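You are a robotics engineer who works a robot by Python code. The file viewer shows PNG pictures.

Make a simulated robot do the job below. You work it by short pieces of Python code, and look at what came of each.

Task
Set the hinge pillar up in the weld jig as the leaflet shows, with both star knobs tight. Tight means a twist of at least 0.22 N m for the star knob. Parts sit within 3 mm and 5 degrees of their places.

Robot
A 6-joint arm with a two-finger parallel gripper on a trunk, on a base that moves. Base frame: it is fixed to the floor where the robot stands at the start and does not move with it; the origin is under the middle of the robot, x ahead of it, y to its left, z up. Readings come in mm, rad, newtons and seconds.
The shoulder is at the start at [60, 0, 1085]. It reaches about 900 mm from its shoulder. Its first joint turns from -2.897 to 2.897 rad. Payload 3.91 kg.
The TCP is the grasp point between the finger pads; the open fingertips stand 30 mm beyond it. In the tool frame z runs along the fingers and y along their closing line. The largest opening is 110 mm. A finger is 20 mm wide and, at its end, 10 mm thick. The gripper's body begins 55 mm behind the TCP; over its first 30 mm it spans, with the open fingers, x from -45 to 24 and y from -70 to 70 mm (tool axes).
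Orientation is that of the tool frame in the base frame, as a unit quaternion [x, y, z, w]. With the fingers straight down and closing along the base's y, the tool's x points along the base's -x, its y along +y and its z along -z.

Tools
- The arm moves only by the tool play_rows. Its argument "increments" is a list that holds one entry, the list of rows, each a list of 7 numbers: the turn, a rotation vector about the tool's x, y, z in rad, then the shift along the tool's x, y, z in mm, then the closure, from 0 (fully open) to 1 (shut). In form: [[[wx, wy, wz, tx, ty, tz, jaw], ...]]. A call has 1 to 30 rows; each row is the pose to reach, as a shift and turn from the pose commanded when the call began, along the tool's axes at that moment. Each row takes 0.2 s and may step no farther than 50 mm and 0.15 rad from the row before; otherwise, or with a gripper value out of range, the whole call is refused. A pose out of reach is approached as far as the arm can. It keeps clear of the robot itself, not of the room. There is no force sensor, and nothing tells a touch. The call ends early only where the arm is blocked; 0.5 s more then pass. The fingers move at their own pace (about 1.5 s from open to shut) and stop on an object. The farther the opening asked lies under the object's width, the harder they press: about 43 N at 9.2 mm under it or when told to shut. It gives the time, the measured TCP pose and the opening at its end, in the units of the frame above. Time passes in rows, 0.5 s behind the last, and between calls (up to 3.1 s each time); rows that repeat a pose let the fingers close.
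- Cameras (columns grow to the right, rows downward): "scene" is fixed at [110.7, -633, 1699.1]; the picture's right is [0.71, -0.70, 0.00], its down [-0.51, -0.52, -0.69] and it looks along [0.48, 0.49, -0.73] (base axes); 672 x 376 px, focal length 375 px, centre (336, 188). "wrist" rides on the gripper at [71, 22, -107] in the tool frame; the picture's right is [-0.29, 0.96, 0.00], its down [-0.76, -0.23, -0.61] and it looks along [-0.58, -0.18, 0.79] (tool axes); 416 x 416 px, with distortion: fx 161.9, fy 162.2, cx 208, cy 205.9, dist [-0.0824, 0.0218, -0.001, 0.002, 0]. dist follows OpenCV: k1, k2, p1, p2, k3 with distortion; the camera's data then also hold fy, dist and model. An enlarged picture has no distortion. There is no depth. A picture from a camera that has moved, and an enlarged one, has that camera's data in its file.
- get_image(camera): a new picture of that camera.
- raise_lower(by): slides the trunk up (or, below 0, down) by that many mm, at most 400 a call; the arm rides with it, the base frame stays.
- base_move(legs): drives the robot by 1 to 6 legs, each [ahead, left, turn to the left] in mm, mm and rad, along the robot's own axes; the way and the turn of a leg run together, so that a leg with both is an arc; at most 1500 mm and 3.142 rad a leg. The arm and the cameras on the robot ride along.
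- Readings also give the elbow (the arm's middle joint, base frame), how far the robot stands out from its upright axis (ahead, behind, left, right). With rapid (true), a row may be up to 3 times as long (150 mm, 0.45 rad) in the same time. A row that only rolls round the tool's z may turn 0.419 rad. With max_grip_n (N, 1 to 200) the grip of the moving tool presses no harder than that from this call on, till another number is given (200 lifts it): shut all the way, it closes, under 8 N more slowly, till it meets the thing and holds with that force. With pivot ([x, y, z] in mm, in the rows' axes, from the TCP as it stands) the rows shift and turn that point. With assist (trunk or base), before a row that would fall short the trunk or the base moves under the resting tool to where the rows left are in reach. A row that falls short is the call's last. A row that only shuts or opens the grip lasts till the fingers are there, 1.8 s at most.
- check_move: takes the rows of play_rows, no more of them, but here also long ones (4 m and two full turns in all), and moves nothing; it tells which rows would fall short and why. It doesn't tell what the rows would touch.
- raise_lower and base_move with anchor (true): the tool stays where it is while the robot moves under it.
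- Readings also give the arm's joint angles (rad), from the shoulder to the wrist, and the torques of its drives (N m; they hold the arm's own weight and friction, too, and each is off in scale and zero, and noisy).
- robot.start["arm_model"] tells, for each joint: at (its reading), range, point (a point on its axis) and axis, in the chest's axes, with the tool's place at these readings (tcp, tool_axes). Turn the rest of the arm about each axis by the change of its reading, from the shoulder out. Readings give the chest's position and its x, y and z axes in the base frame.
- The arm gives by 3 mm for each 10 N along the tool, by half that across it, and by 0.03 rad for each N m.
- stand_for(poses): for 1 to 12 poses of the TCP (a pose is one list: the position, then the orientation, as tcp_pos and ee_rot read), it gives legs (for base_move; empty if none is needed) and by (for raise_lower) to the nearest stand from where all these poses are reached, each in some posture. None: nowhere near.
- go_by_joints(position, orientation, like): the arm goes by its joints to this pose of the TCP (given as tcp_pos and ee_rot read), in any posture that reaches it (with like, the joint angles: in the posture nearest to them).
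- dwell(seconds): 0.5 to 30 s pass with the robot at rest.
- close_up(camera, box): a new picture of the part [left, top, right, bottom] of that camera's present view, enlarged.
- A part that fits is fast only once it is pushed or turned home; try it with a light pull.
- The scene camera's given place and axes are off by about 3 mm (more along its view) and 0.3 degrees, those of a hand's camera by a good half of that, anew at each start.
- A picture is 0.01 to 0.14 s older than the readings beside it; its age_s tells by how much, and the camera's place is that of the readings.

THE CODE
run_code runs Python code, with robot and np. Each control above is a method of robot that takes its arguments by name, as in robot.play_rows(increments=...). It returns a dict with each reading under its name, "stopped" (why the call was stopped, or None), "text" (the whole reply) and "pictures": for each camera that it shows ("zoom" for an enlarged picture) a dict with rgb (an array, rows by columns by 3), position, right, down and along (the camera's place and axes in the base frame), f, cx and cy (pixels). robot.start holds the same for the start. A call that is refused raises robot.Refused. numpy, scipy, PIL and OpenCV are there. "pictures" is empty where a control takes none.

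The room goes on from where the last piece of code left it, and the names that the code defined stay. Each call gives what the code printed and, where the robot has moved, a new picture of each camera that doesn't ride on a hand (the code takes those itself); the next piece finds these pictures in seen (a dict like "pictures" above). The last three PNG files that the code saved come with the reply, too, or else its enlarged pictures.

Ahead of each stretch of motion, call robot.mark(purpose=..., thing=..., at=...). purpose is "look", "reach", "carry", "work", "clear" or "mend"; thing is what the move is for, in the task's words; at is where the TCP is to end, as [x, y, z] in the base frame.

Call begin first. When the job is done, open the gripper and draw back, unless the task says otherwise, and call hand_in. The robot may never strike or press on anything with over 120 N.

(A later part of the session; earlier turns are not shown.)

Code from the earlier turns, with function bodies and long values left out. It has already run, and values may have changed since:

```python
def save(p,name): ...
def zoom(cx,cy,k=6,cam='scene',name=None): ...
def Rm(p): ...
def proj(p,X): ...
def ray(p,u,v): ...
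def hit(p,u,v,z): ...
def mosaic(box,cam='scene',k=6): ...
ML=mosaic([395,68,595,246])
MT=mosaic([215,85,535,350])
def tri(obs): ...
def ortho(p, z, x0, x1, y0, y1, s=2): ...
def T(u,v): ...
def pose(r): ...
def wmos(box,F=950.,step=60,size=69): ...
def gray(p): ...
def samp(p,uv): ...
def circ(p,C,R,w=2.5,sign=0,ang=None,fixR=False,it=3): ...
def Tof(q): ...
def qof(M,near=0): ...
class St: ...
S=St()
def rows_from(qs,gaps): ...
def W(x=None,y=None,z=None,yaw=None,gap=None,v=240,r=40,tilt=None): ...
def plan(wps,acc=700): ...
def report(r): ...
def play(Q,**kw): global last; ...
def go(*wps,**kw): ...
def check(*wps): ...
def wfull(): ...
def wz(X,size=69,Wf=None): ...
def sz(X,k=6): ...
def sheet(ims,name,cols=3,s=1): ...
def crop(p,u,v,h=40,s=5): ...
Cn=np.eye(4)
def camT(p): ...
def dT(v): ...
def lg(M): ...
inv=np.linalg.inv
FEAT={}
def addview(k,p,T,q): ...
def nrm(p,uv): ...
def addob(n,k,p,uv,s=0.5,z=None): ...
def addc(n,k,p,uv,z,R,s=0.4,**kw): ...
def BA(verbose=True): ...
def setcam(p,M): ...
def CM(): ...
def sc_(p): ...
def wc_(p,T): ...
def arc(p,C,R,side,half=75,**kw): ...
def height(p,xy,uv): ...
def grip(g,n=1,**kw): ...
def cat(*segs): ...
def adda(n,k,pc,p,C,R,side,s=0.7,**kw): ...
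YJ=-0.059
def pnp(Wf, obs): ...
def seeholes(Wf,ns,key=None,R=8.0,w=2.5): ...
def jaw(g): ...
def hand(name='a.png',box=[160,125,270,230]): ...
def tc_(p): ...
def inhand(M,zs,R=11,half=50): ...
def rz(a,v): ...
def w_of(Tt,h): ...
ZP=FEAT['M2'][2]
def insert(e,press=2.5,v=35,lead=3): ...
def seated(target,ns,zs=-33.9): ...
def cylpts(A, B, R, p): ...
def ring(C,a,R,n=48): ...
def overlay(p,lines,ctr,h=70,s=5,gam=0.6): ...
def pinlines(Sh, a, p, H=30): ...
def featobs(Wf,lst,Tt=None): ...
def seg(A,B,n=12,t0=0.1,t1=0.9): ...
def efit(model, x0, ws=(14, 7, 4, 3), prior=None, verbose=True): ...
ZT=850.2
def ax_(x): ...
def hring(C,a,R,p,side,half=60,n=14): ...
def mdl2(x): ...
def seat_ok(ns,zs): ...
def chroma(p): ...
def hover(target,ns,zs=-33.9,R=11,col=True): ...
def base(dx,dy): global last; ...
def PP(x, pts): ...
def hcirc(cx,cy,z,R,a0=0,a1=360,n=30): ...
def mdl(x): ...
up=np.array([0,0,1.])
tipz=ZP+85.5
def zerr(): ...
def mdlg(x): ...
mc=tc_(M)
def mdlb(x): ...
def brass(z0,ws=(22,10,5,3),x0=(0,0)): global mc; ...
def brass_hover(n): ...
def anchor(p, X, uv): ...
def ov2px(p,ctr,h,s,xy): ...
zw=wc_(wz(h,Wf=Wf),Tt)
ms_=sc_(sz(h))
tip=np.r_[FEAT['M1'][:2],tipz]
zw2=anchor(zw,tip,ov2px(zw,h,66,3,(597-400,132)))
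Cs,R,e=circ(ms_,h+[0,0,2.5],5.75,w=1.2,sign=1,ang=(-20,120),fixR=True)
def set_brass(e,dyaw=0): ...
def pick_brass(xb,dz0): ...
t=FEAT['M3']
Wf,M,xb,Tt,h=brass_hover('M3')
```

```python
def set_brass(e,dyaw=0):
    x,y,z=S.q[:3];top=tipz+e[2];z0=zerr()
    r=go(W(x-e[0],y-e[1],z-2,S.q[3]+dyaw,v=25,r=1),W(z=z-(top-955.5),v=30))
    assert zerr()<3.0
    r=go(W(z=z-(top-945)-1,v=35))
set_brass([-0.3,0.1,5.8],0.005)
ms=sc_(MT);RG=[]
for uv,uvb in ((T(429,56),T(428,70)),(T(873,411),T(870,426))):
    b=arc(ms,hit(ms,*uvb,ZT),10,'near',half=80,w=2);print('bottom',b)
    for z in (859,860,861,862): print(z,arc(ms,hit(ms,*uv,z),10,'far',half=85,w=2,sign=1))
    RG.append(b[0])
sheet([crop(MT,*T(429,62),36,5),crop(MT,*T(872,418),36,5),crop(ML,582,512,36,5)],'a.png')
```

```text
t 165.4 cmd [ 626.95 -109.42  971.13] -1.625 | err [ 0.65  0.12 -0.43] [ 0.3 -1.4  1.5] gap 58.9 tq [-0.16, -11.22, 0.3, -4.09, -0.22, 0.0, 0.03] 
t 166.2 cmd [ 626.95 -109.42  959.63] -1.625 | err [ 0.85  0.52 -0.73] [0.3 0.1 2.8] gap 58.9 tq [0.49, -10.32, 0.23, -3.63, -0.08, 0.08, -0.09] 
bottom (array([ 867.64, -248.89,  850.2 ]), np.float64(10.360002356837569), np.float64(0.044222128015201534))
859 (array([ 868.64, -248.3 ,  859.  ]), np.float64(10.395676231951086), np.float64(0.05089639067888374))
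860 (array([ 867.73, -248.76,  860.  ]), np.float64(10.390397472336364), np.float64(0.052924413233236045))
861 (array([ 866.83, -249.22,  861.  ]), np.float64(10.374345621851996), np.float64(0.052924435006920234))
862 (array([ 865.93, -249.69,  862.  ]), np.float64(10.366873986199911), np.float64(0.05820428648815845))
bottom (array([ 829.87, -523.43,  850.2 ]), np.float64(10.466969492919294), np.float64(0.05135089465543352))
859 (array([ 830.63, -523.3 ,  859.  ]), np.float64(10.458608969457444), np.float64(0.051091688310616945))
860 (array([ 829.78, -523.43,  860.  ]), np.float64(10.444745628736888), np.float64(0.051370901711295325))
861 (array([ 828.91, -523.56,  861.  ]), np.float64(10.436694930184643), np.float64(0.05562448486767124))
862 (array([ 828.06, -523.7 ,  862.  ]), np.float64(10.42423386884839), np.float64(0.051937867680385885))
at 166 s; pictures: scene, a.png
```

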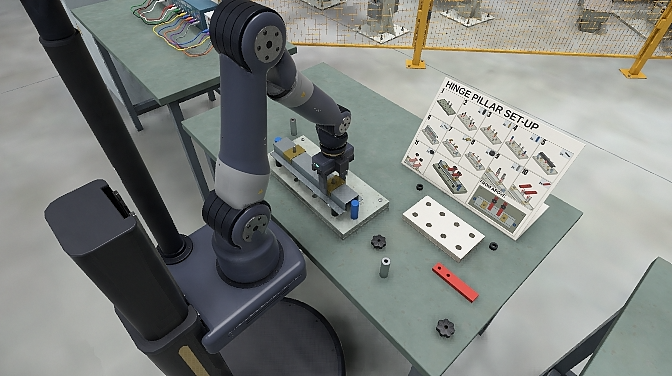

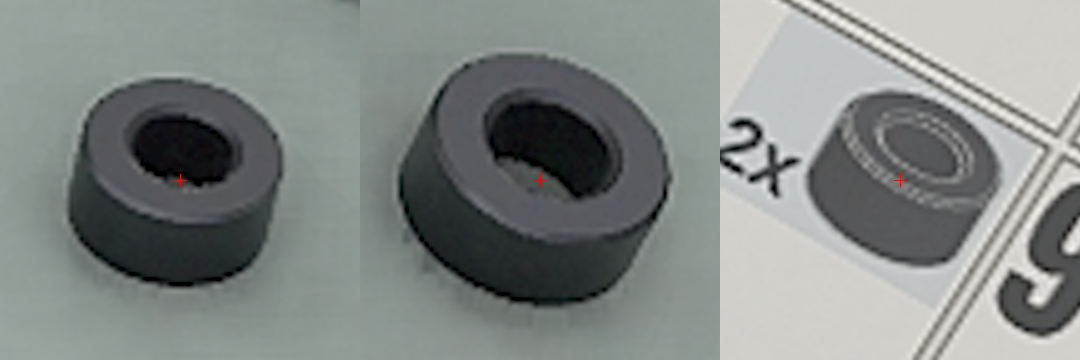

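```python
robot.mark(purpose='clear',thing='brass hinge plate',at=[627,-110,1005])
r=grip(72)
def jigpts(pts): return rz(-0.05913,np.array(pts,float))+np.r_[FEAT['M2'][:2],0]
p=RG[1]
robot.mark(purpose='reach',thing='black retaining ring',at=[*map(float,p[:2]),882])
r=go(W(z=1005,r=25),W(p[0],p[1],960,gap=38,r=35,tilt=(0,0.002)),W(z=903,v=120))
Wf,M=hand('a.png');mc=tc_(M)
def ringfit(mc,zb,R=10.4,H=10,x0=(0,0),ws=(16,8,4,3)):
    def m(x):
        C=np.array([x[0],x[1],x[2]]);return [(mc,hring(C,up,R,mc,'near',55)),(mc,hring(C+[0,0,H],up,R,mc,'far',55))]
    x=efit(m,[*x0,zb],ws=ws,prior=np.array([10,10,0.05]));return x,[L for _,L in m(x)]
xr,Ls=ringfit(mc,ZT-903)
zs0=sc_(sz(FEAT['M1']+[0,-40,65]))
def brz(p,yc):
    def m(x): return [(p,jigpts(seg([x[1]-29.4,yc-19.7,x[0]],[x[1]+29.4,yc-19.7,x[0]]))),(p,jigpts(seg([x[1]-29.4,yc+19.7,x[0]],[x[1]+29.4,yc+19.7,x[0]]))),(p,jigpts(seg([x[1]-29.4,yc-19.7,x[0]],[x[1]-29.4,yc+19.7,x[0]]))),(p,jigpts(seg([x[1]+29.4,yc-19.7,x[0]],[x[1]+29.4,yc+19.7,x[0]])))]
    x=efit(m,[945,0],ws=(7,4,2));return overlay(p,[L for _,L in m(x)],jigpts([0,yc,940]),90,2.2)
zs1=sc_(sz(FEAT['M3']+[0,0,65]))
sheet([overlay(mc,Ls,xr,130,1.5),brz(zs0,89.9),brz(zs1,-89.9)],'a.png')
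```

```text
t 166.7 cmd [ 626.95 -109.42  959.63] -1.625 | err [ 0.35  0.12 -1.13] [0.3 0.1 2.8] gap 72.0 tq [-0.01, -10.86, 0.29, -3.94, -0.16, -0.01, 0.05] 
t 170.9 cmd [ 829.87 -523.43  903.  ] -1.625 | err [-1.97 -0.17 -1.2 ] [-2.6  1.5 -0.6] gap 37.6 tq [-0.24, -26.33, 0.16, -5.84, -0.12, -0.02, 0.03] 
fit [0.733, 0.365, -52.77] res [-0.2, 0.2]
fit [945.214, -1.144] res [0.4, -0.4, 0.0, 0.0]
fit [941.001, 3.952] res [None, 0.3, None, -0.4]
at 171 s; pictures: scene, a.png
```

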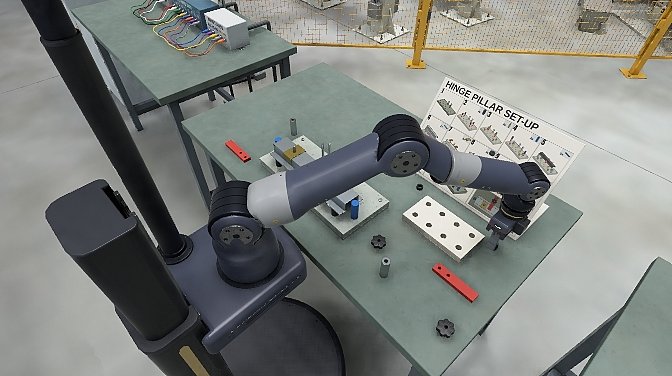

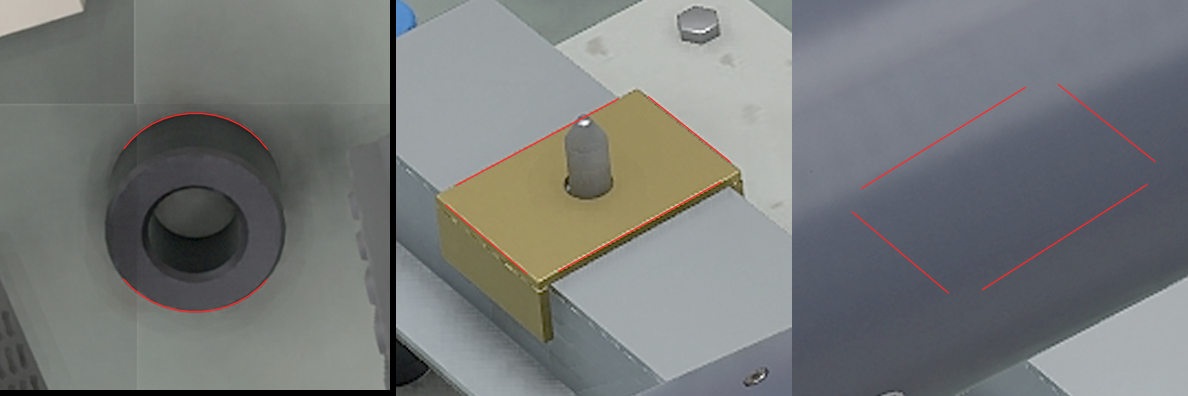

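```python
def pick_ring(xr,zc=882.6):
    x,y,z=S.q[:3];d=rz(S.q[3],[xr[0]-0.3,xr[1],0])
    r=play(cat([W(x+d[0],y+d[1],z-8,v=50,r=3),W(z=zc,v=45)],('g',0,1)))
    assert 16<r['finger_gap']<22
    return camT(wfull())[2,3]-107
zg=pick_ring(xr);print(zg)
t=FEAT['M1']
robot.mark(purpose='carry',thing='black retaining ring',at=[*map(float,t[:2]),977])
r=play(plan([W(z=960,v=170,r=50),W(680,-200,1025,r=110),W(t[0],t[1],1025,-2.0,r=18,tilt=(0,0)),W(z=999,v=80)],acc=450))
def ring_hover(n,zb=-31.7):
    Wf,M=hand('a.png');mc=tc_(M);xr,Ls=ringfit(mc,zb,ws=(8,4,3));Tt=camT(Wf)@inv(Cn);t=qof(Tt);print(t[:3],t[4:]*1e3)
    h=w_of(Tt,xr);tip=np.r_[FEAT[n][:2],tipz];print('ring bottom - tip',h-tip);zw=wc_(M,Tt);ms_=sc_(sz(h))
    L2=[ring(h,up,10.4),ring(h+[0,0,10],up,10.4),ring(tip,up,1.2),ring(np.r_[tip[:2],945.2],up,5)]
    sheet([overlay(zw,L2,h,130,2),overlay(ms_,L2,h-[0,0,5],65,4)],'a.png',cols=2);return Wf,M,Tt,h,zw,ms_
Wf,M,Tt,h,zw,ms_=ring_hover('M1')
```

```text
t 172.5 cmd [ 830.21 -523.88  882.6 ] -1.625 | err [-2.31 -0.02 -0.8 ] [-2.6  2.9  0.7] gap 19.0 tq [0.21, -26.52, 0.17, -6.2, -0.11, 0.01, 0.0] 
882.2
t 176.6 cmd [637.29  69.66 999.  ] -2.0 | err [-1.19  0.04 -1.  ] [ 1.7 -2.8  0.6] gap 19.0 tq [-0.45, -12.49, 0.31, -4.77, -0.11, -0.08, 0.06] 
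fit [0.308, -0.001, -31.705] res [0.1, -0.0]
[636.21  71.79 999.93] [-2.45  1.79]
ring bottom - tip [-1.26  1.77  4.65]
at 177 s; pictures: scene, a.png
```

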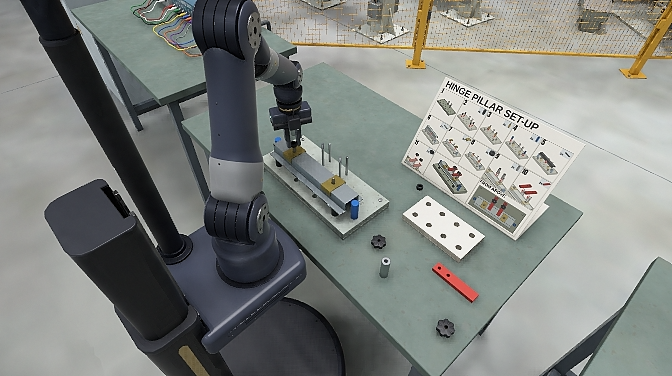

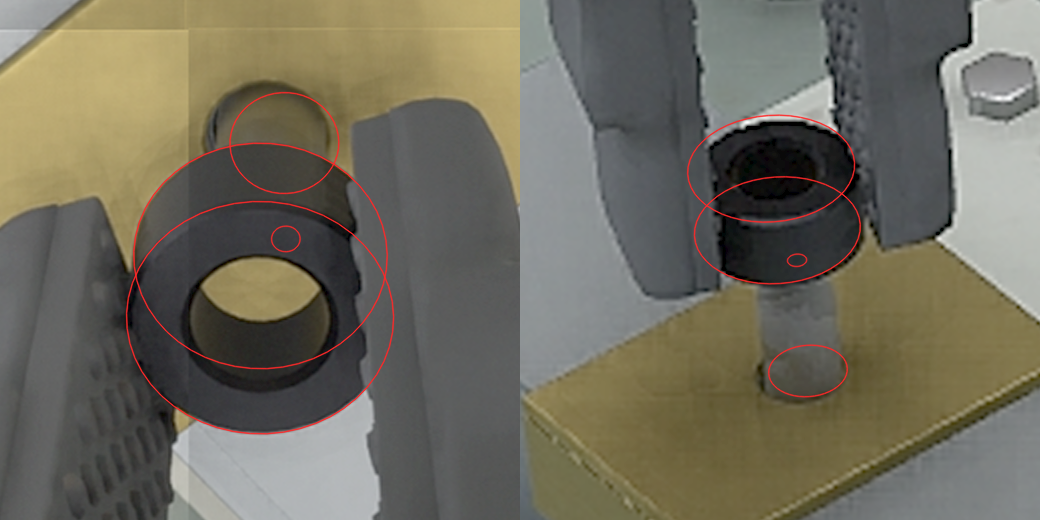

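```python
def ring_off(n,h,zw,ms_):
    P=np.r_[FEAT[n][:2],945.2]
    def ms1(x):
        o=[(ms_,seg(A,B)) for A,B in cylpts(np.r_[x[:2],947],np.r_[x[:2],955],5,ms_)];o.append((ms_,hring(np.r_[x[:2],944.7],up,5.2,ms_,'near',50)));return o
    ps=efit(ms1,P[:2],ws=(5,3,2),prior=np.array([1.,1]),verbose=False)
    def ms2(x): return [(ms_,hring(x,up,10.4,ms_,'near',45)),(ms_,hring(x+[0,0,10],up,10.4,ms_,'far',35))]
    rs=efit(ms2,h,ws=(5,3,2),prior=np.array([2,2,2]),verbose=False)
    def mw(x): return [(zw,hring(np.r_[x,945.2],up,5.6,zw,'near',65))]
    pw=efit(mw,P[:2]+0,ws=(10,6,3),verbose=False)
    print('scene pin',ps-P[:2],'ring-pin',rs-np.r_[ps,tipz],'| wrist pin',pw-P[:2],'ring-pin',h-np.r_[pw,tipz])
    sheet([overlay(zw,[L for _,L in mw(pw)],P,60,2.5),overlay(ms_,[L for _,L in ms1(ps)+ms2(rs)],h-[0,0,5],50,3)],'a.png',cols=2)
    return (rs-np.r_[ps,tipz]+h-np.r_[pw,tipz])/2
e=ring_off('M1',h,zw,ms_)
```

```text
scene pin [-0.84 -0.1 ] ring-pin [0.72 2.35 3.02] | wrist pin [-0.8   1.47] ring-pin [-0.47  0.3   4.65]
at 177 s; pictures: a.png
```

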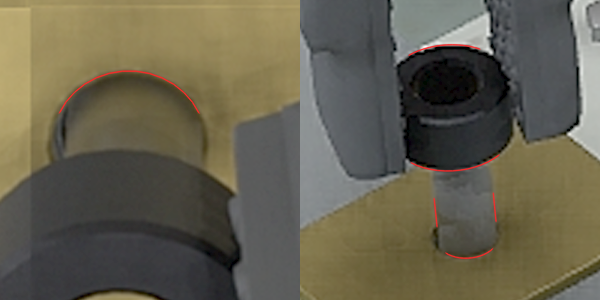

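```python
x,y,z=S.q[:3]
r=go(W(x+0.5,y-0.5,z-3,v=25,r=1),W(z=z-22.3-2.5,v=30))
def ring_now(n):
    Wf,M=hand('a.png');mc=tc_(M);xr,Ls=ringfit(mc,-31.7,ws=(8,4,3));print(qof(camT(Wf)@inv(Cn))[:3])
    P=np.r_[FEAT[n][:2]+[-0.6,0],945.2];ms_=sc_(sz(P));sheet([overlay(mc,Ls,xr,100,2),overlay(ms_,[ring(P,up,10.4),ring(P+[0,0,10],up,10.4)],P+[0,0,5],50,4)],'a.png',cols=2)
ring_now('M1')
```

```text
t 177.9 cmd [637.79  69.16 974.2 ] -2.0 | err [-0.19  0.94  2.5 ] [ 4.4 -2.8  0.6] gap 19.0 tq [0.45, -10.77, 0.26, -3.42, -0.09, -0.22, 0.0] 
fit [0.313, 0.013, -31.71] res [0.1, -0.0]
[638.55  71.14 976.23]
at 178 s; pictures: scene, a.png
```

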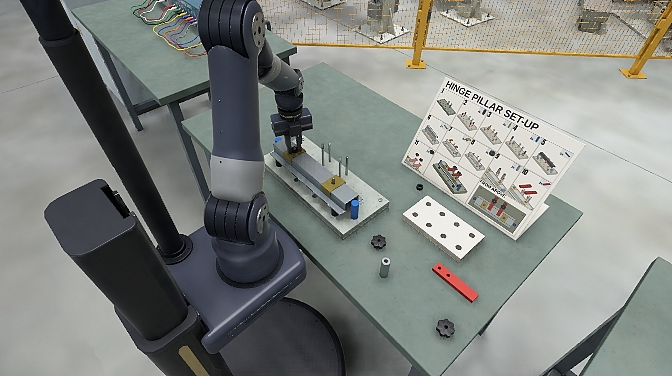

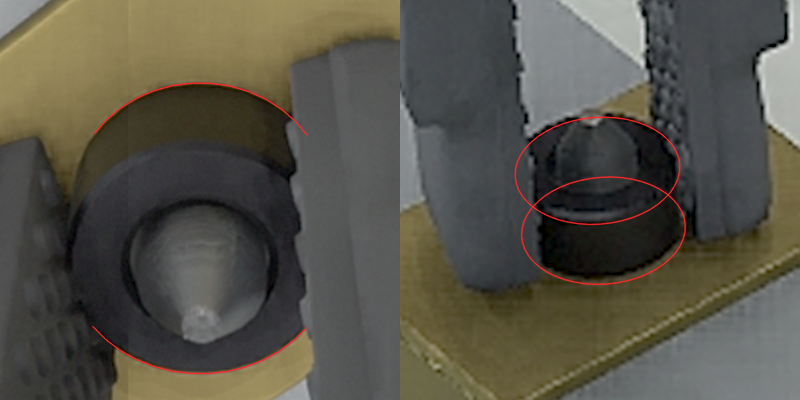

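```python
robot.mark(purpose='work',thing='black retaining ring',at=[637.8,69.2,976])
r=go(W(z=S.q[2]-4.5,v=20));ring_now('M1')
```

```text
t 178.4 cmd [637.79  69.16 969.7 ] -2.0 | err [-0.29  0.84  6.9 ] [ 4.4 -3.4 -2.2] gap 19.0 tq [-0.63, -5.68, 0.09, -1.02, -0.04, -0.4, 0.11] 
fit [0.308, -0.008, -31.711] res [0.0, -0.0]
[636.83  72.49 976.94]
at 178 s; pictures: scene, a.png
```

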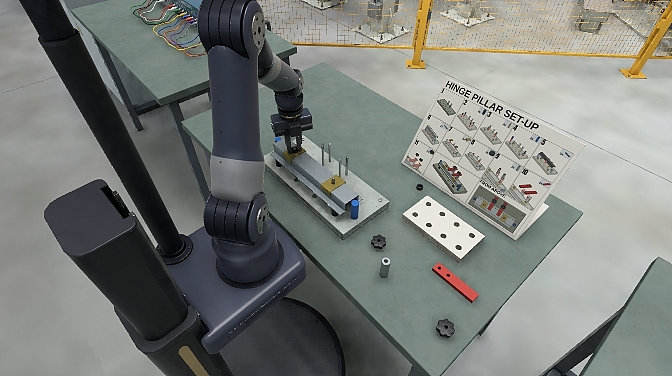

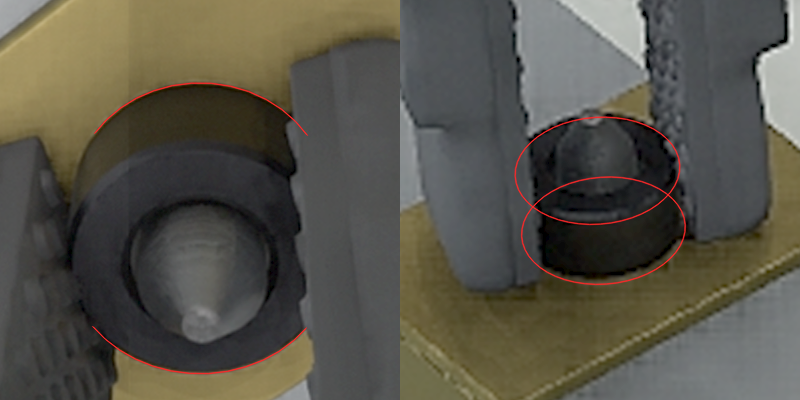

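```python
r=go(W(z=979.0,v=25));ring_now('M1')
```

```text
t 179.9 cmd [637.79  69.16 979.  ] -2.0 | err [ 0.61 -0.06 -0.7 ] [ 3.4 -2.8  0.6] gap 19.0 tq [0.67, -13.4, 0.14, -4.88, -0.19, 0.09, -0.03] 
fit [0.283, 0.003, -31.7] res [0.0, 0.0]
[636.25  70.79 978.16]
at 180 s; pictures: scene, a.png
```

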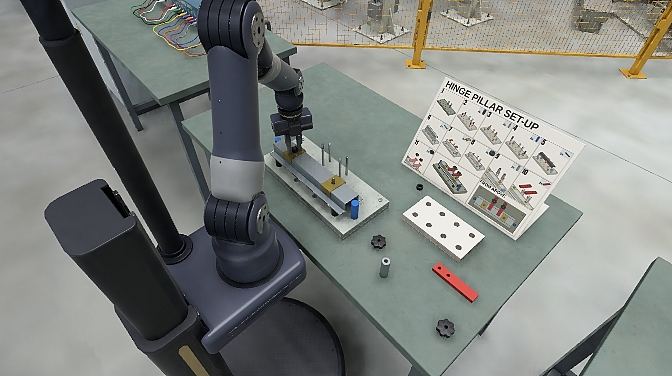

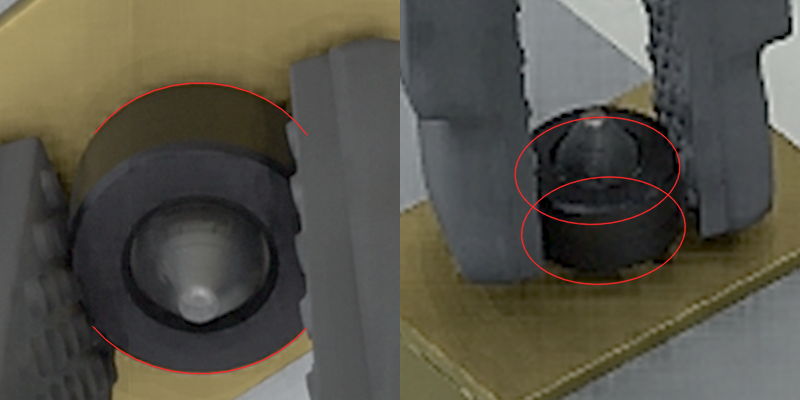

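```python
r=play(cat([W(z=975.0,v=20)],('g',38,1)))
p=RG[0]
robot.mark(purpose='reach',thing='black retaining ring',at=[*map(float,p[:2]),882])
r=go(W(z=1022,r=20),W(760,-110,1020,-1.0,r=80),W(p[0]+1,p[1],975,YJ,r=40,tilt=(0,0.001)),W(z=903,v=120))
Wf,M=hand('a.png');mc=tc_(M);xr,Ls=ringfit(mc,ZT-902.3)
zs1=sc_(sz(FEAT['M3']+[0,0,65]));zs0=sc_(sz(FEAT['M1']+[0,0,65]))
sheet([overlay(mc,Ls,xr,130,1.5),overlay(zs0,[],FEAT['M1']+[0,0,65],90,2.2),brz(zs1,-89.9)],'a.png')
```

```text
t 180.8 cmd [637.79  69.16 975.  ] -2.0 | err [-1.89  0.04  0.5 ] [ 1.7  1.6 -6.1] gap 38.0 tq [-0.66, -12.55, 0.13, -3.98, -0.1, -0.08, 0.07] 
t 185.6 cmd [ 868.64 -248.89  903.  ] -0.059 | err [-0.94  1.29 -1.  ] [-1.   0.1  3. ] gap 38.3 tq [0.04, -23.47, 0.36, -5.05, -0.2, -0.05, 0.03] 
fit [-0.417, -1.176, -52.087] res [-0.0, 0.2]
fit [945.727, -0.759] res [0.4, -0.3, -0.0, -0.0]
at 186 s; pictures: scene, a.png
```

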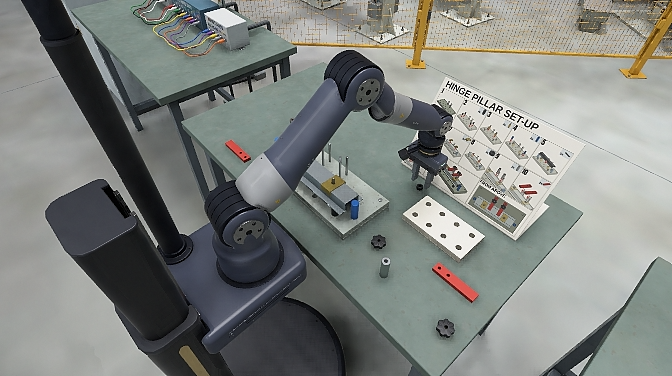

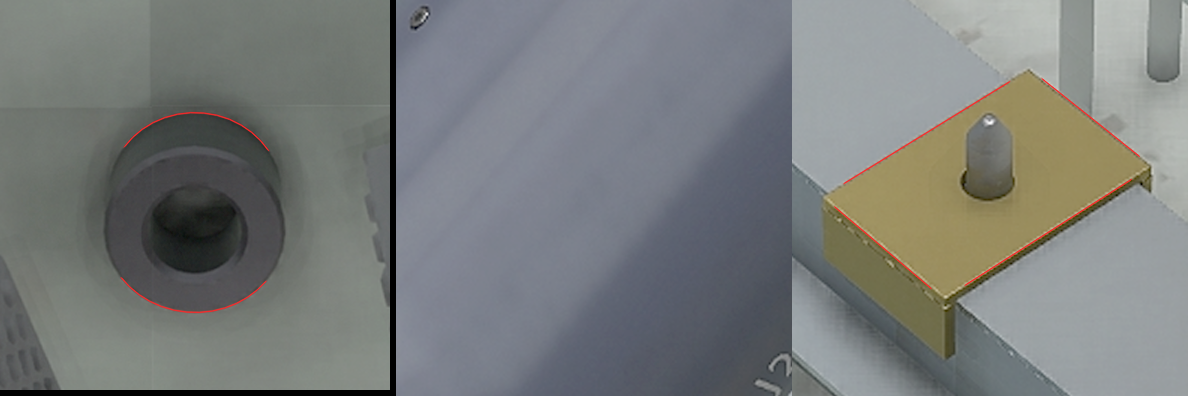

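```python
xr[0]+=0.3
zg=pick_ring(xr);print(zg)
t=FEAT['M3']
robot.mark(purpose='carry',thing='black retaining ring',at=[*map(float,t[:2]),977])
r=play(plan([W(z=965,v=170,r=45),W(740,-190,1018,r=60),W(t[0],t[1],1020,0.5,r=15,tilt=(0,0)),W(z=999,v=80)],acc=450))
Wf,M,Tt,h,zw,ms_=ring_hover('M3');import shutil;shutil.copy('a.png','b.png');e=ring_off('M3',h,zw,ms_)
```

```text
t 187.2 cmd [ 868.16 -250.04  882.6 ] -0.059 | err [-1.36  0.24 -0.5 ] [-1.   0.2  5. ] gap 18.5 tq [0.25, -23.29, 0.14, -4.81, -0.15, 0.01, -0.03] 
882.3
t 190.6 cmd [ 626.65 -109.82  999.  ] 0.5 | err [ 0.35  0.92 -1.1 ] [-2.8  0.   0. ] gap 18.3 tq [0.28, -9.42, 0.18, -4.71, -0.15, 0.02, -0.03] 
fit [-0.833, 0.052, -31.708] res [0.2, -0.1]
[ 626.55 -109.4   998.15] [-0.62  0.51]
ring bottom - tip [-0.87  0.05  2.87]
scene pin [-0.28  0.2 ] ring-pin [0.05 0.51 2.82] | wrist pin [-0.9   0.44] ring-pin [ 0.04 -0.39  2.87]
at 191 s; pictures: scene, b.png, a.png
```

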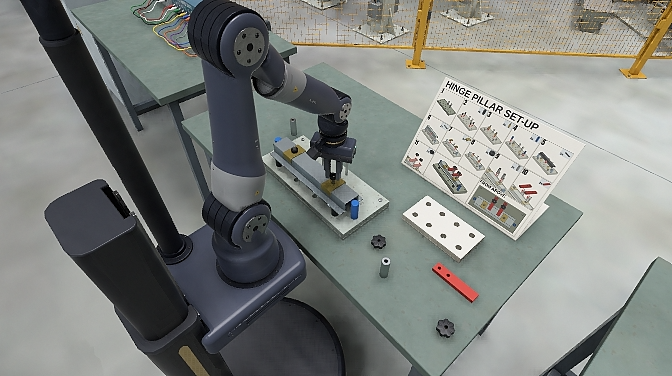

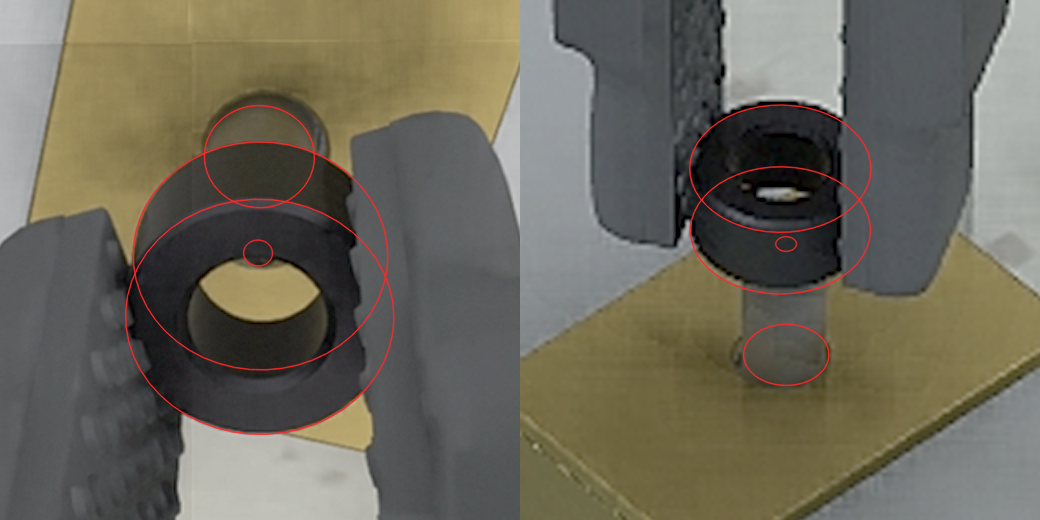

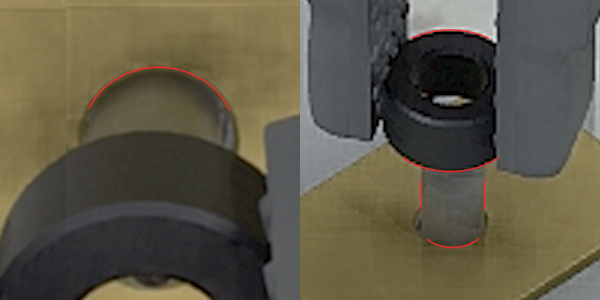

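```python
x,y,z=S.q[:3]
r=go(W(z=z-21.3-5,v=30))
ms=sc_(MT);SL=[]
for top,bot in (((466.5,207.5),(474,292)),(T(227,507),T(212,588))):
    b=arc(ms,hit(ms,*bot,ZT),10,'near',half=80,w=2.5);print('bottom',b)
    for z in (913,914):print(z,circ(ms,hit(ms,*top,z),10,w=1.5),circ(ms,hit(ms,*top,z),4.7,w=1.2,sign=1))
    SL.append(b[0])
ST={}
for n,(b,t) in dict(s1=((650,484),(646,352)),g1=((689,461),(688,353)),s2=((750,563),(752,430)),g2=((790,538),(794,431))).items():
    C=hit(ms,*b,ZP)
    def m(x): return [(ms,seg(A,B)) for A,B in cylpts(np.r_[x[:2],ZP+3],np.r_[x[:2],ZP+60],x[2],ms)]+[(ms,hring(np.r_[x[:2],ZP],up,x[2],ms,'near',60))]
    x=efit(m,[*C[:2],4],ws=(6,3,2));ST[n]=x[:2];print(n,rz(0.05913,np.r_[x[:2]-FEAT['M2'][:2],0]),height(ms,x[:2],t))
sheet([crop(MT,668,372,45,5),crop(MT,772,450,45,5),crop(MT,*T(227,515),45,5)],'a.png')
```

```text
t 192.0 cmd [ 626.65 -109.82  972.7 ] 0.5 | err [-0.55  0.32  4.2 ] [-2.8 -1.4 -2.4] gap 18.4 tq [0.45, -5.44, 0.39, -1.85, -0.27, -0.02, 0.01] 
bottom (array([764.03, 233.  , 850.2 ]), np.float64(11.007724514451878), np.float64(0.056355464846263637))
913 (array([764.19, 233.24, 913.  ]), np.float64(11.047987175585128), np.float64(0.13519727441771767)) (array([764.01, 233.11, 913.  ]), np.float64(4.426516658384264), np.float64(0.10447989765667565))
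914 (array([763.36, 232.14, 914.  ]), np.float64(11.03680987215782), np.float64(0.13401044814468577)) (array([763.18, 232.01, 914.  ]), np.float64(4.420314419985639), np.float64(0.104990187780305))
bottom (array([ 553.35, -368.17,  850.2 ]), np.float64(11.019252795334895), np.float64(0.04758858001509658))
913 (array([ 553.77, -367.9 ,  913.  ]), np.float64(10.41129708502817), np.float64(0.0969429101183108)) (array([ 553.25, -368.29,  913.  ]), np.float64(4.723982331938573), np.float64(0.17564210554833837))
914 (array([ 553.21, -368.24,  914.  ]), np.float64(10.398935261801498), np.float64(0.09805720023972953)) (array([ 552.69, -368.64,  914.  ]), np.float64(4.722238016679778), np.float64(0.17775549343502872))
fit [704.334, 15.785, 3.979] res [-0.0, 0.0, 0.0]
s1 [70.11 40.07  0.  ] 968.285955265287
fit [732.18, 13.946, 3.983] res [-0.0, 0.1, -0.0]
g1 [98.01 39.88  0.  ] 952.4836165950404
fit [699.591, -64.047, 3.944] res [-0.0, 0.1, 0.0]
s2 [ 70.09 -39.9    0.  ] 969.3950078204393
fit [727.554, -65.739, 3.968] res [0.0, -0.0, -0.0]
g2 [ 98.1  -39.94   0.  ] 952.3476384832663
at 192 s; pictures: scene, a.png
```

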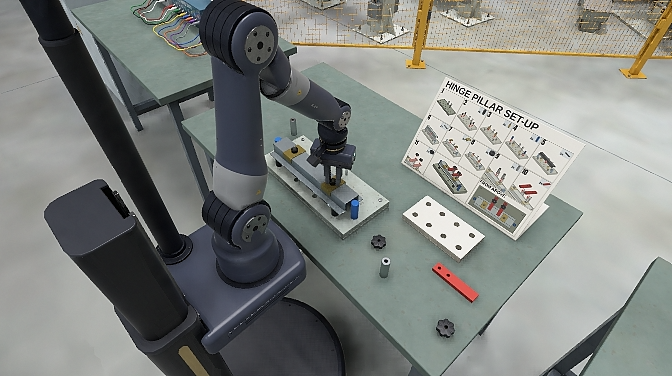

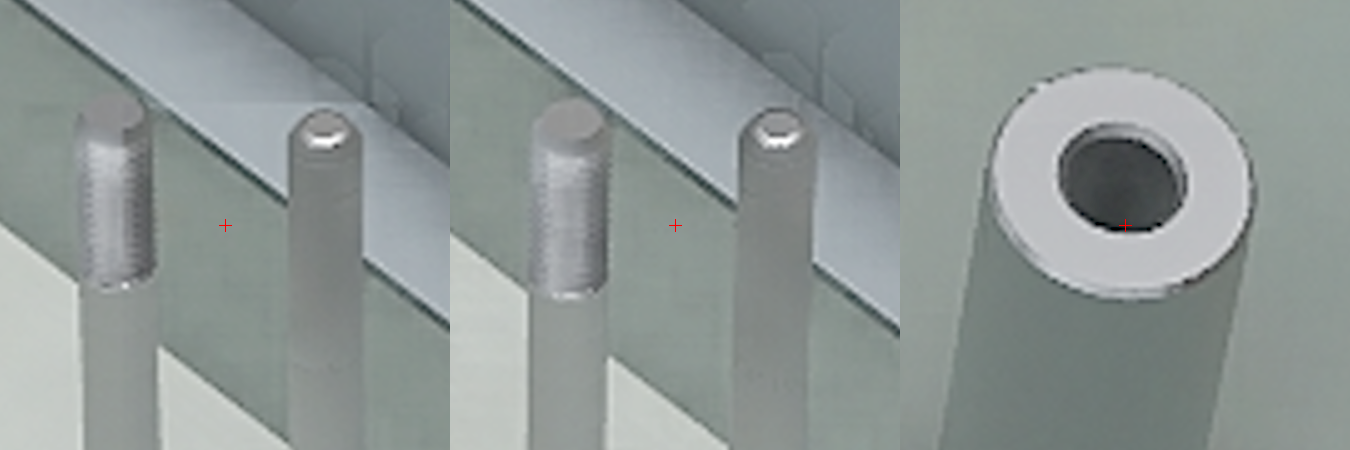

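```python
for n,xy in dict(s1=(70.05,40),g1=(98.05,40),s2=(70.05,-40),g2=(98.05,-40)).items(): ST[n]=jigpts([*xy,969 if n[0]=='s' else 952.4])
robot.mark(purpose='clear',thing='black retaining ring',at=[627,-110,1005])
r=grip(40)
p=SL[1]
robot.mark(purpose='reach',thing='spacer sleeve',at=[*map(float,p[:2]),915.5])
r=play(cat([W(z=1012,r=15),W(p[0]+0.3,p[1],985,YJ,r=30),W(z=935,v=140,r=5),W(z=915.5,v=80)],('g',0,1)))
assert 18<r['finger_gap']<24
t=ST['s2']
robot.mark(purpose='carry',thing='spacer sleeve',at=[*map(float,t[:2]),944])
r=play(plan([W(z=1020,v=170,r=60),W(t[0]-15,t[1]-35,1062,r=30),W(t[0],t[1],1058,r=10,v=120),W(z=1038.5,v=70)],acc=450))
def sleeve_hover(n,zb=-65.0):
    Wf,M=hand('a.png',[160,95,270,230]);Tt=camT(Wf)@inv(Cn);zw=wc_(M,Tt);P=ST[n];ms_=sc_(sz(P));t=qof(Tt);print(t[:3],t[4:]*1e3)
    mc=tc_(M)
    def m0(x): return [(mc,hring(np.r_[x,zb],up,11,mc,'near',60))]
    hb=np.r_[efit(m0,[0,0],ws=(12,6,3)),zb];h=w_of(Tt,hb)
    def mw(x): return [(zw,seg(A,B)) for A,B in cylpts(np.r_[x,ZP+4],np.r_[x,ZP+40],4,zw)]+[(zw,hring(np.r_[x,ZP],up,4,zw,'near',60))]
    pw=efit(mw,P[:2],ws=(12,6,3))
    def ms1(x): return [(ms_,seg(A,B)) for A,B in cylpts(x+[0,0,2],x+[0,0,25],11,ms_)]+[(ms_,hring(x,up,11,ms_,'near',70))]
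    rs=efit(ms1,h,ws=(6,3,2),prior=np.array([3,3,.3]))
    print('wrist: sleeve-stud',h-np.r_[pw,969],'scene',rs-P,'scene ray',ray(ms_,*proj(ms_,P)[0]))
    sheet([overlay(zw,[L for _,L in mw(pw)]+[ring(h,up,11)],h-[0,0,20],130,1.6),overlay(ms_,[L for _,L in ms1(rs)]+[ring(P,up,4),ring(P-[0,0,21],up,4)],P,65,3.2)],'a.png',cols=2)
    return h-np.r_[pw,969],rs-P
ew,es=sleeve_hover('s2')
```

```text
t 192.8 cmd [ 626.65 -109.82  972.7 ] 0.5 | err [-1.65  1.82  1.9 ] [-2.8  1.4  2.4] gap 39.9 tq [1.87, -6.78, 0.4, -3.19, -0.72, -0.47, -0.03] 
t 196.7 cmd [ 553.65 -368.17  915.5 ] -0.059 | err [-1.05  0.37 -1.2 ] [-1.   4.1  1.9] gap 21.0 tq [0.17, -13.31, 0.28, -3.11, -0.1, 0.14, 0.0] 
t 200.7 cmd [ 699.55  -64.14 1038.5 ] -0.059 | err [-0.75  0.54 -0.5 ] [-3.   0.1  2. ] gap 21.0 tq [0.47, -13.72, 0.36, -5.96, -0.08, -0.04, -0.04] 
[ 698.75  -64.36 1037.22] [0.33 2.54]
fit [0.378, -0.058] res [0.1]
fit [699.765, -64.468] res [0.1, -1.2, -0.0]
fit [699.447, -63.19, 972.212] res [0.0, 0.0, -0.0]
wrist: sleeve-stud [-0.8   0.05  3.21] scene [-0.1   0.95  3.21] scene ray [ 0.54  0.52 -0.67]
at 201 s; pictures: scene, a.png
```

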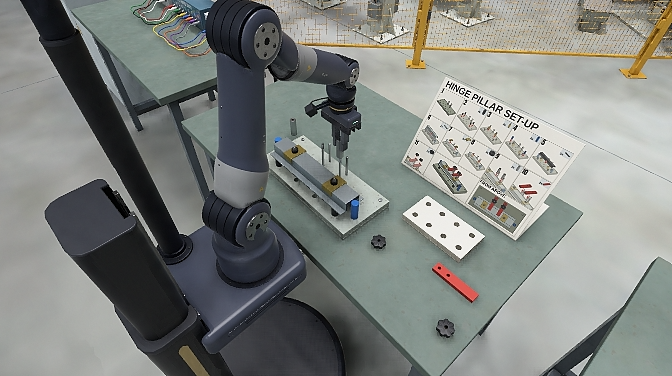

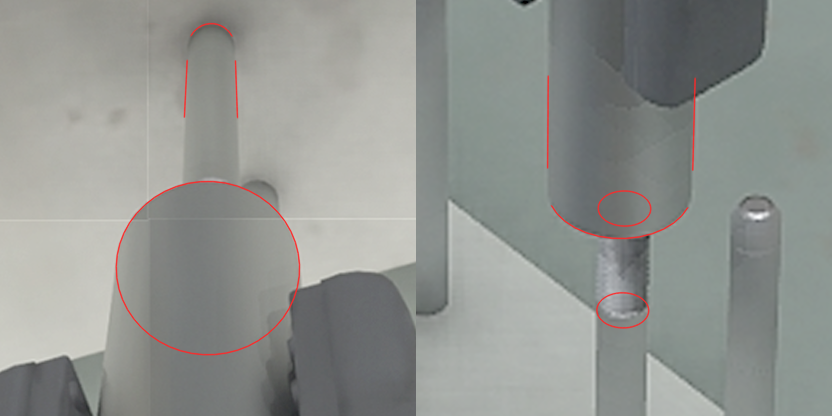

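```python
def set_sleeve(e):
    x,y,z=S.q[:3]
    r=go(W(x-e[0],y-e[1],z-1.5,v=20,r=0.7),W(z=z-e[2]-7,v=25))
    assert zerr()<2.5
    r=go(W(z=z-e[2]-80,v=90,r=2),W(z=z-e[2]-90.9-2,v=35))
set_sleeve([-0.85,0.15,3.7])
save(sz(ST['s2']-[0,0,45]),'a.png')
```

```text
t 201.6 cmd [ 700.4   -64.29 1027.8 ] -0.059 | err [-1.   -0.01 -0.5 ] [-3.   0.1  2. ] gap 21.0 tq [0.41, -14.0, 0.3, -5.49, -0.13, 0.0, -0.05] 
t 203.3 cmd [700.4  -64.29 941.9 ] -0.059 | err [-1.2   0.09  0.8 ] [-3.   0.1  2. ] gap 21.0 tq [0.22, -12.33, 0.17, -3.71, -0.27, -0.17, 0.08]
at 203 s; pictures: scene, a.png
```

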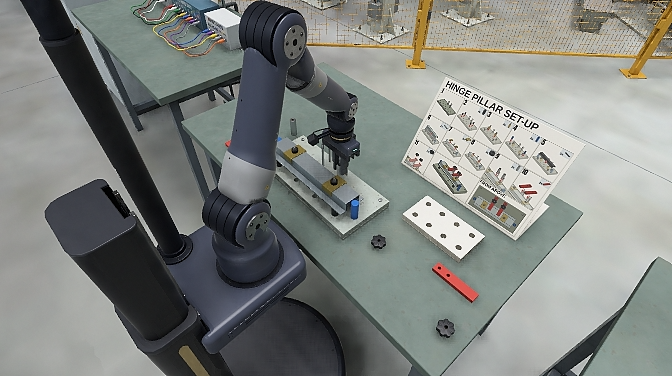

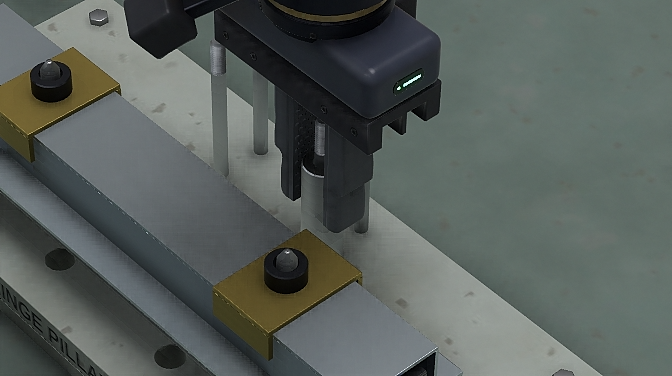

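```python
robot.mark(purpose='clear',thing='spacer sleeve',at=[700,-64,1015])
r=grip(40)
p=SL[0]
robot.mark(purpose='reach',thing='spacer sleeve',at=[*map(float,p[:2]),915.5])
r=play(cat([W(z=1022,r=20),W(735,100,1018,r=60),W(p[0]+0.8,p[1],985,r=30),W(z=935,v=140,r=5),W(z=916,v=80)],('g',0,1)))
assert 18<r['finger_gap']<24
t=ST['s1']
robot.mark(purpose='carry',thing='spacer sleeve',at=[*map(float,t[:2]),944])
r=play(plan([W(z=1020,v=170,r=60),W(t[0]+12,t[1]+45,1062,r=30),W(t[0]+0.7,t[1],1058,r=10,v=120),W(z=1038.5,v=70)],acc=450))
ew,es=sleeve_hover('s1')
```

```text
t 204.1 cmd [700.4  -64.29 941.9 ] -0.059 | err [-0.9  -0.41 -0.9 ] [-3.   0.1  2. ] gap 39.9 tq [-0.05, -15.29, 0.24, -4.13, -0.12, 0.04, 0.0] 
t 208.0 cmd [764.83 233.   916.  ] -0.059 | err [-1.23  0.4  -1.3 ] [-1.  -1.9  4.1] gap 20.9 tq [0.11, -23.5, 0.17, -5.75, -0.1, -0.03, -0.01] 
t 210.8 cmd [ 704.97   15.72 1038.5 ] -0.059 | err [-0.47  0.18 -0.6 ] [-1.  -1.9  4.1] gap 20.8 tq [-0.2, -14.96, 0.31, -6.06, -0.19, -0.01, 0.05] 
[ 704.13   16.52 1037.68] [-0.89  5.  ]
fit [-0.367, -0.038] res [0.0]
fit [703.767, 15.943] res [0.2, -1.7, -0.1]
fit [704.104, 16.258, 972.653] res [0.2, -0.2, 0.0]
wrist: sleeve-stud [-0.33  0.5   3.68] scene [-0.17  0.54  3.65] scene ray [ 0.52  0.57 -0.64]
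at 211 s; pictures: scene, a.png
```

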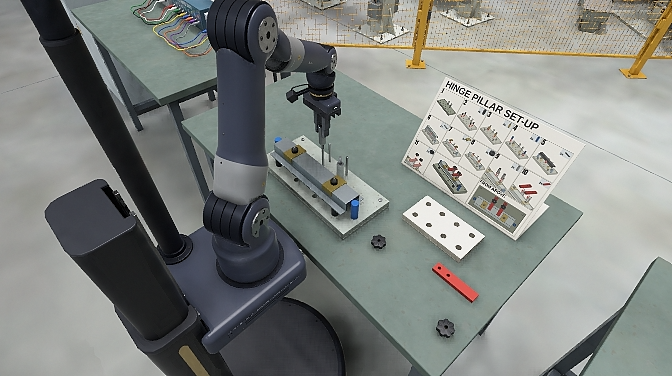

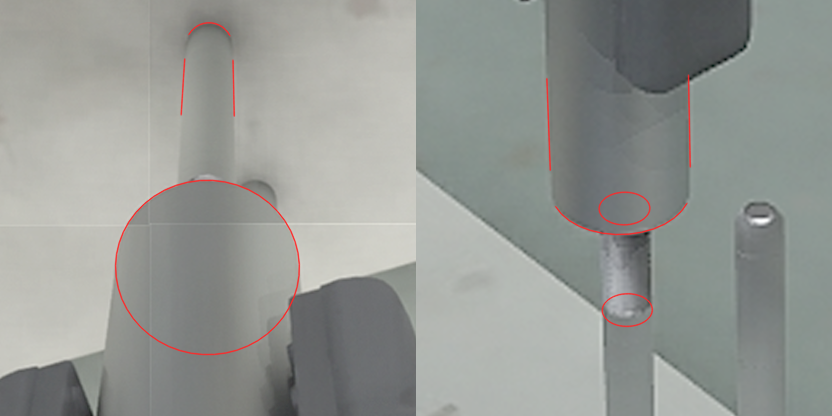

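```python
set_sleeve([-0.3,0.45,3.8])
ms=sc_(MT);zst=861.9
for n,c,b in (('L',[(60,347),(98,329),(215,433),(177,454)],(178,468)),('R',[T(505,548),T(543,514),T(783,709),T(744,747)],T(739,759))):
    B=[hit(ms,*u,zst) for u in c];print(n,B,[round(float(np.linalg.norm(B[i]-B[(i+1)%4])),1) for i in range(4)],np.mean(B,0),height(ms,B[3 if n=='L' else 3][:2],b))
for a_,b_ in (('sL1','sL2'),('sR1','sR2')):
    d=FEAT[b_]-FEAT[a_];print(FEAT[a_],FEAT[b_],np.linalg.norm(d),np.degrees(np.arctan2(d[1],d[0])))
sheet([crop(MT,*T(183,388),62,4),crop(MT,*T(584,908),62,4)],'a.png',cols=2)
```

```text
t 211.8 cmd [ 705.27   15.27 1027.7 ] -0.059 | err [0.73 0.13 0.5 ] [-1.   0.1  4. ] gap 20.8 tq [0.14, -14.84, 0.36, -5.88, -0.11, -0.03, -0.03] 
t 213.5 cmd [705.27  15.27 941.8 ] -0.059 | err [0.43 0.93 1.5 ] [-1.   0.1  2. ] gap 20.8 tq [-0.17, -13.2, 0.29, -3.49, -0.18, -0.26, 0.06] 
L [array([551.57, 351.22, 861.9 ]), array([576.55, 349.65, 861.9 ]), array([571.35, 227.36, 861.9 ]), array([546.16, 227.84, 861.9 ])] [25.0, 122.4, 25.2, 123.5] [561.41 289.02 861.9 ] 851.7535209725999
R [array([ 651.31, -448.05,  861.9 ]), array([ 677.08, -449.75,  861.9 ]), array([ 669.48, -571.16,  861.9 ]), array([ 643.63, -568.84,  861.9 ])] [25.8, 121.7, 26.0, 121.0] [ 660.37 -509.45  861.9 ] 852.3114567054599
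[558.61 241.37 862.26] [559.97 269.29 862.18] 27.954182534131483 87.21907632408612
[ 664.13 -460.4   861.57] [ 662.49 -488.34  861.57] 27.98446390752446 -93.36524944806322
at 214 s; pictures: scene, a.png
```

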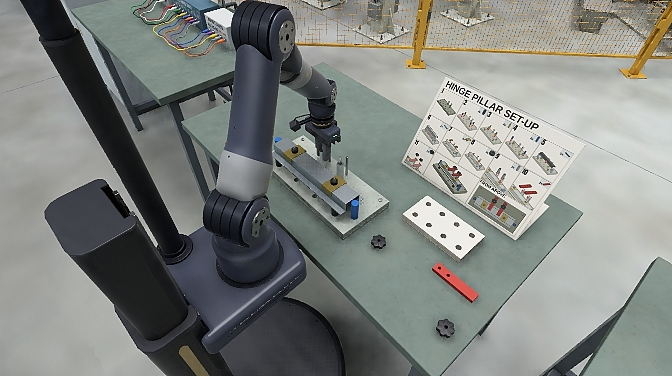

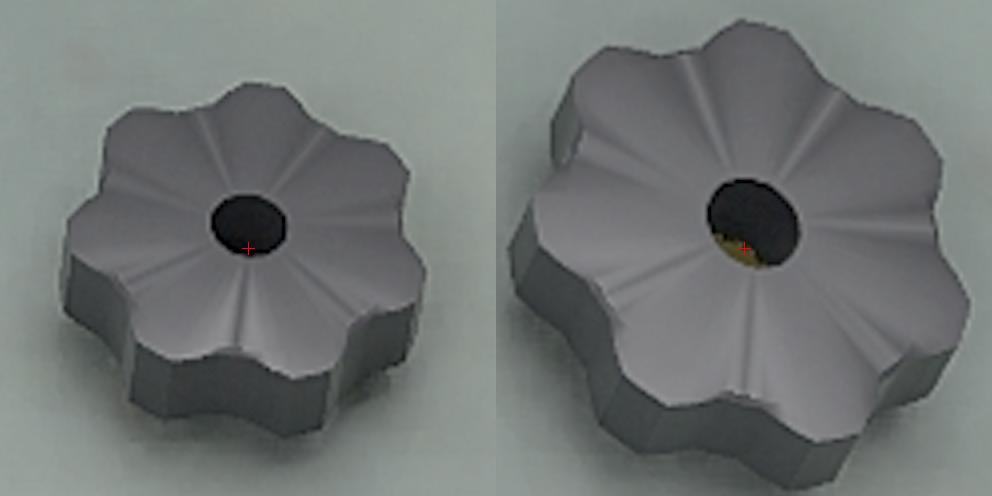

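```python
robot.mark(purpose='clear',thing='spacer sleeve',at=[705,15,1015])
r=grip(42)
def strap_geo(a_,b_):
    d=FEAT[b_]-FEAT[a_];d[2]=0;u=d/np.linalg.norm(d);return FEAT[b_]+15*u,np.arctan2(-u[1],-u[0])
p,yw=strap_geo('sL1','sL2');print(p,yw)
robot.mark(purpose='reach',thing='red clamp strap',at=[*map(float,p[:2]),882])
wp=[W(z=1022,r=20),W(615,180,1015,-1.0,r=70),W(p[0]+0.5,p[1],955,yw,r=25),W(z=903,v=110)];check(*wp);r=go(*wp)
def mdls(x):
    # x: stud-hole x,y, top z, yaw (hand frame; holes' end towards +x)
    return [(mc,PP(x,hcirc(0,0,0,4.65))),(mc,PP(x,hcirc(28,0,0,4.65))),(mc,PP(x,seg([-75,-x[4],0],[-32,-x[4],0]))),(mc,PP(x,seg([-75,x[4],0],[-32,x[4],0])))]
def strap(z0,ws=(14,8,4,3),x0=(15,0)):
    global mc
    Wf,M=hand('a.png',[140,50,270,235]);mc=tc_(M);xs=efit(mdls,[*x0,z0,0,12.5],ws=ws,prior=np.array([5,5,1,.1,1]))
    return Wf,M,xs,overlay(mc,[L for _,L in mdls(xs)],xs[:3]-[25,0,0],400,0.6)
Wf,M,xs,o=strap(862-902.3);sheet([o],'a.png',cols=1)
```

```text
t 214.3 cmd [705.27  15.27 941.8 ] -0.059 | err [ 0.83  0.63 -0.2 ] [-1.  -1.9  2.1] gap 41.9 tq [0.12, -16.09, 0.29, -4.27, -0.12, 0.08, 0.02] 
[560.7  284.28 862.18] -1.6193326011862574
17 every row is in reach
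t 218.1 cmd [561.2  284.28 903.  ] -1.619 | err [ 0.9   0.02 -2.  ] [ 0.5  2.8 -0.1] gap 41.9 tq [0.36, -20.31, 0.3, -4.34, -0.05, -0.11, -0.04] 
fit [14.428, -0.276, -40.413, 0.002, 12.762] res [0.4, 0.2, -0.0, 0.0]
at 218 s; pictures: scene, a.png
```

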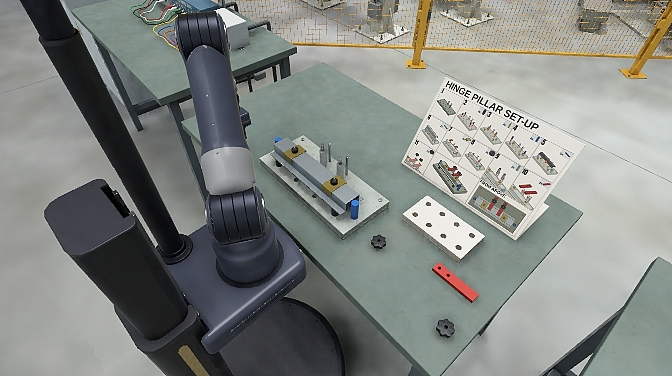

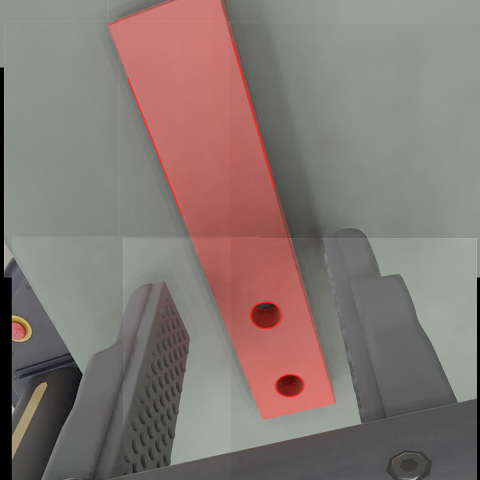

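```python
ZJ=sc_(sz(jigpts([50,0,940])))
def pick_strap(xs,dz):
    x,y,z=S.q[:3];d=rz(S.q[3],[xs[0]-15,xs[1],0])
    r=play(cat([W(x+d[0],y+d[1],z-8,S.q[3]+xs[3],v=50,r=3),W(z=z-dz,v=45)],('g',0,1)))
    assert 21<r['finger_gap']<27
    Wf,M,xs,o=strap(-20,ws=(8,4,3));print('cam z',camT(Wf)[2,3]-107);return xs
xs0=pick_strap(xs,20)
t=ST['s1']-rz(YJ,[15,0,0])
robot.mark(purpose='carry',thing='red clamp strap',at=[*map(float,t[:2]),974])
wp=[W(z=1000,v=170,r=60),W(650,110,1028,-0.45,r=50),W(t[0]+0.3,t[1],1025,YJ,r=12,v=150),W(z=1005,v=70)];check(*wp)
r=play(plan(wp,acc=450))
Wf,M,xs,o=strap(-20,ws=(8,4,3));Tt=camT(Wf)@inv(Cn);print(qof(Tt)[:3],qof(Tt)[3:]*1e3)
zs0=sz(ST['s1']);sheet([Wf,zs0],'a.png',cols=2)
```

```text
t 219.8 cmd [560.95 284.86 883.  ] -1.617 | err [-0.25  0.04  0.5 ] [-1.8  2.8 -0.1] gap 25.5 tq [0.29, -19.34, 0.36, -3.54, -0.08, -0.04, -0.06] 
fit [15.792, -0.052, -21.618, -0.001, 12.79] res [0.5, 0.0, 0.0, 0.0]
cam z 883.6
18 every row is in reach
t 223.8 cmd [ 689.6   16.6 1005. ] -0.059 | err [ 0.3  0.5 -1.3] [-1.   2.  -0.1] gap 25.5 tq [-0.07, -15.26, 0.25, -6.08, -0.13, 0.12, 0.05] 
fit [15.681, 0.054, -21.45, -0.002, 12.907] res [0.8, 0.2, 0.0, 0.0]
[ 689.37   16.89 1003.45] [-60.47   1.28  -1.19]
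at 224 s; pictures: scene, a.png
```

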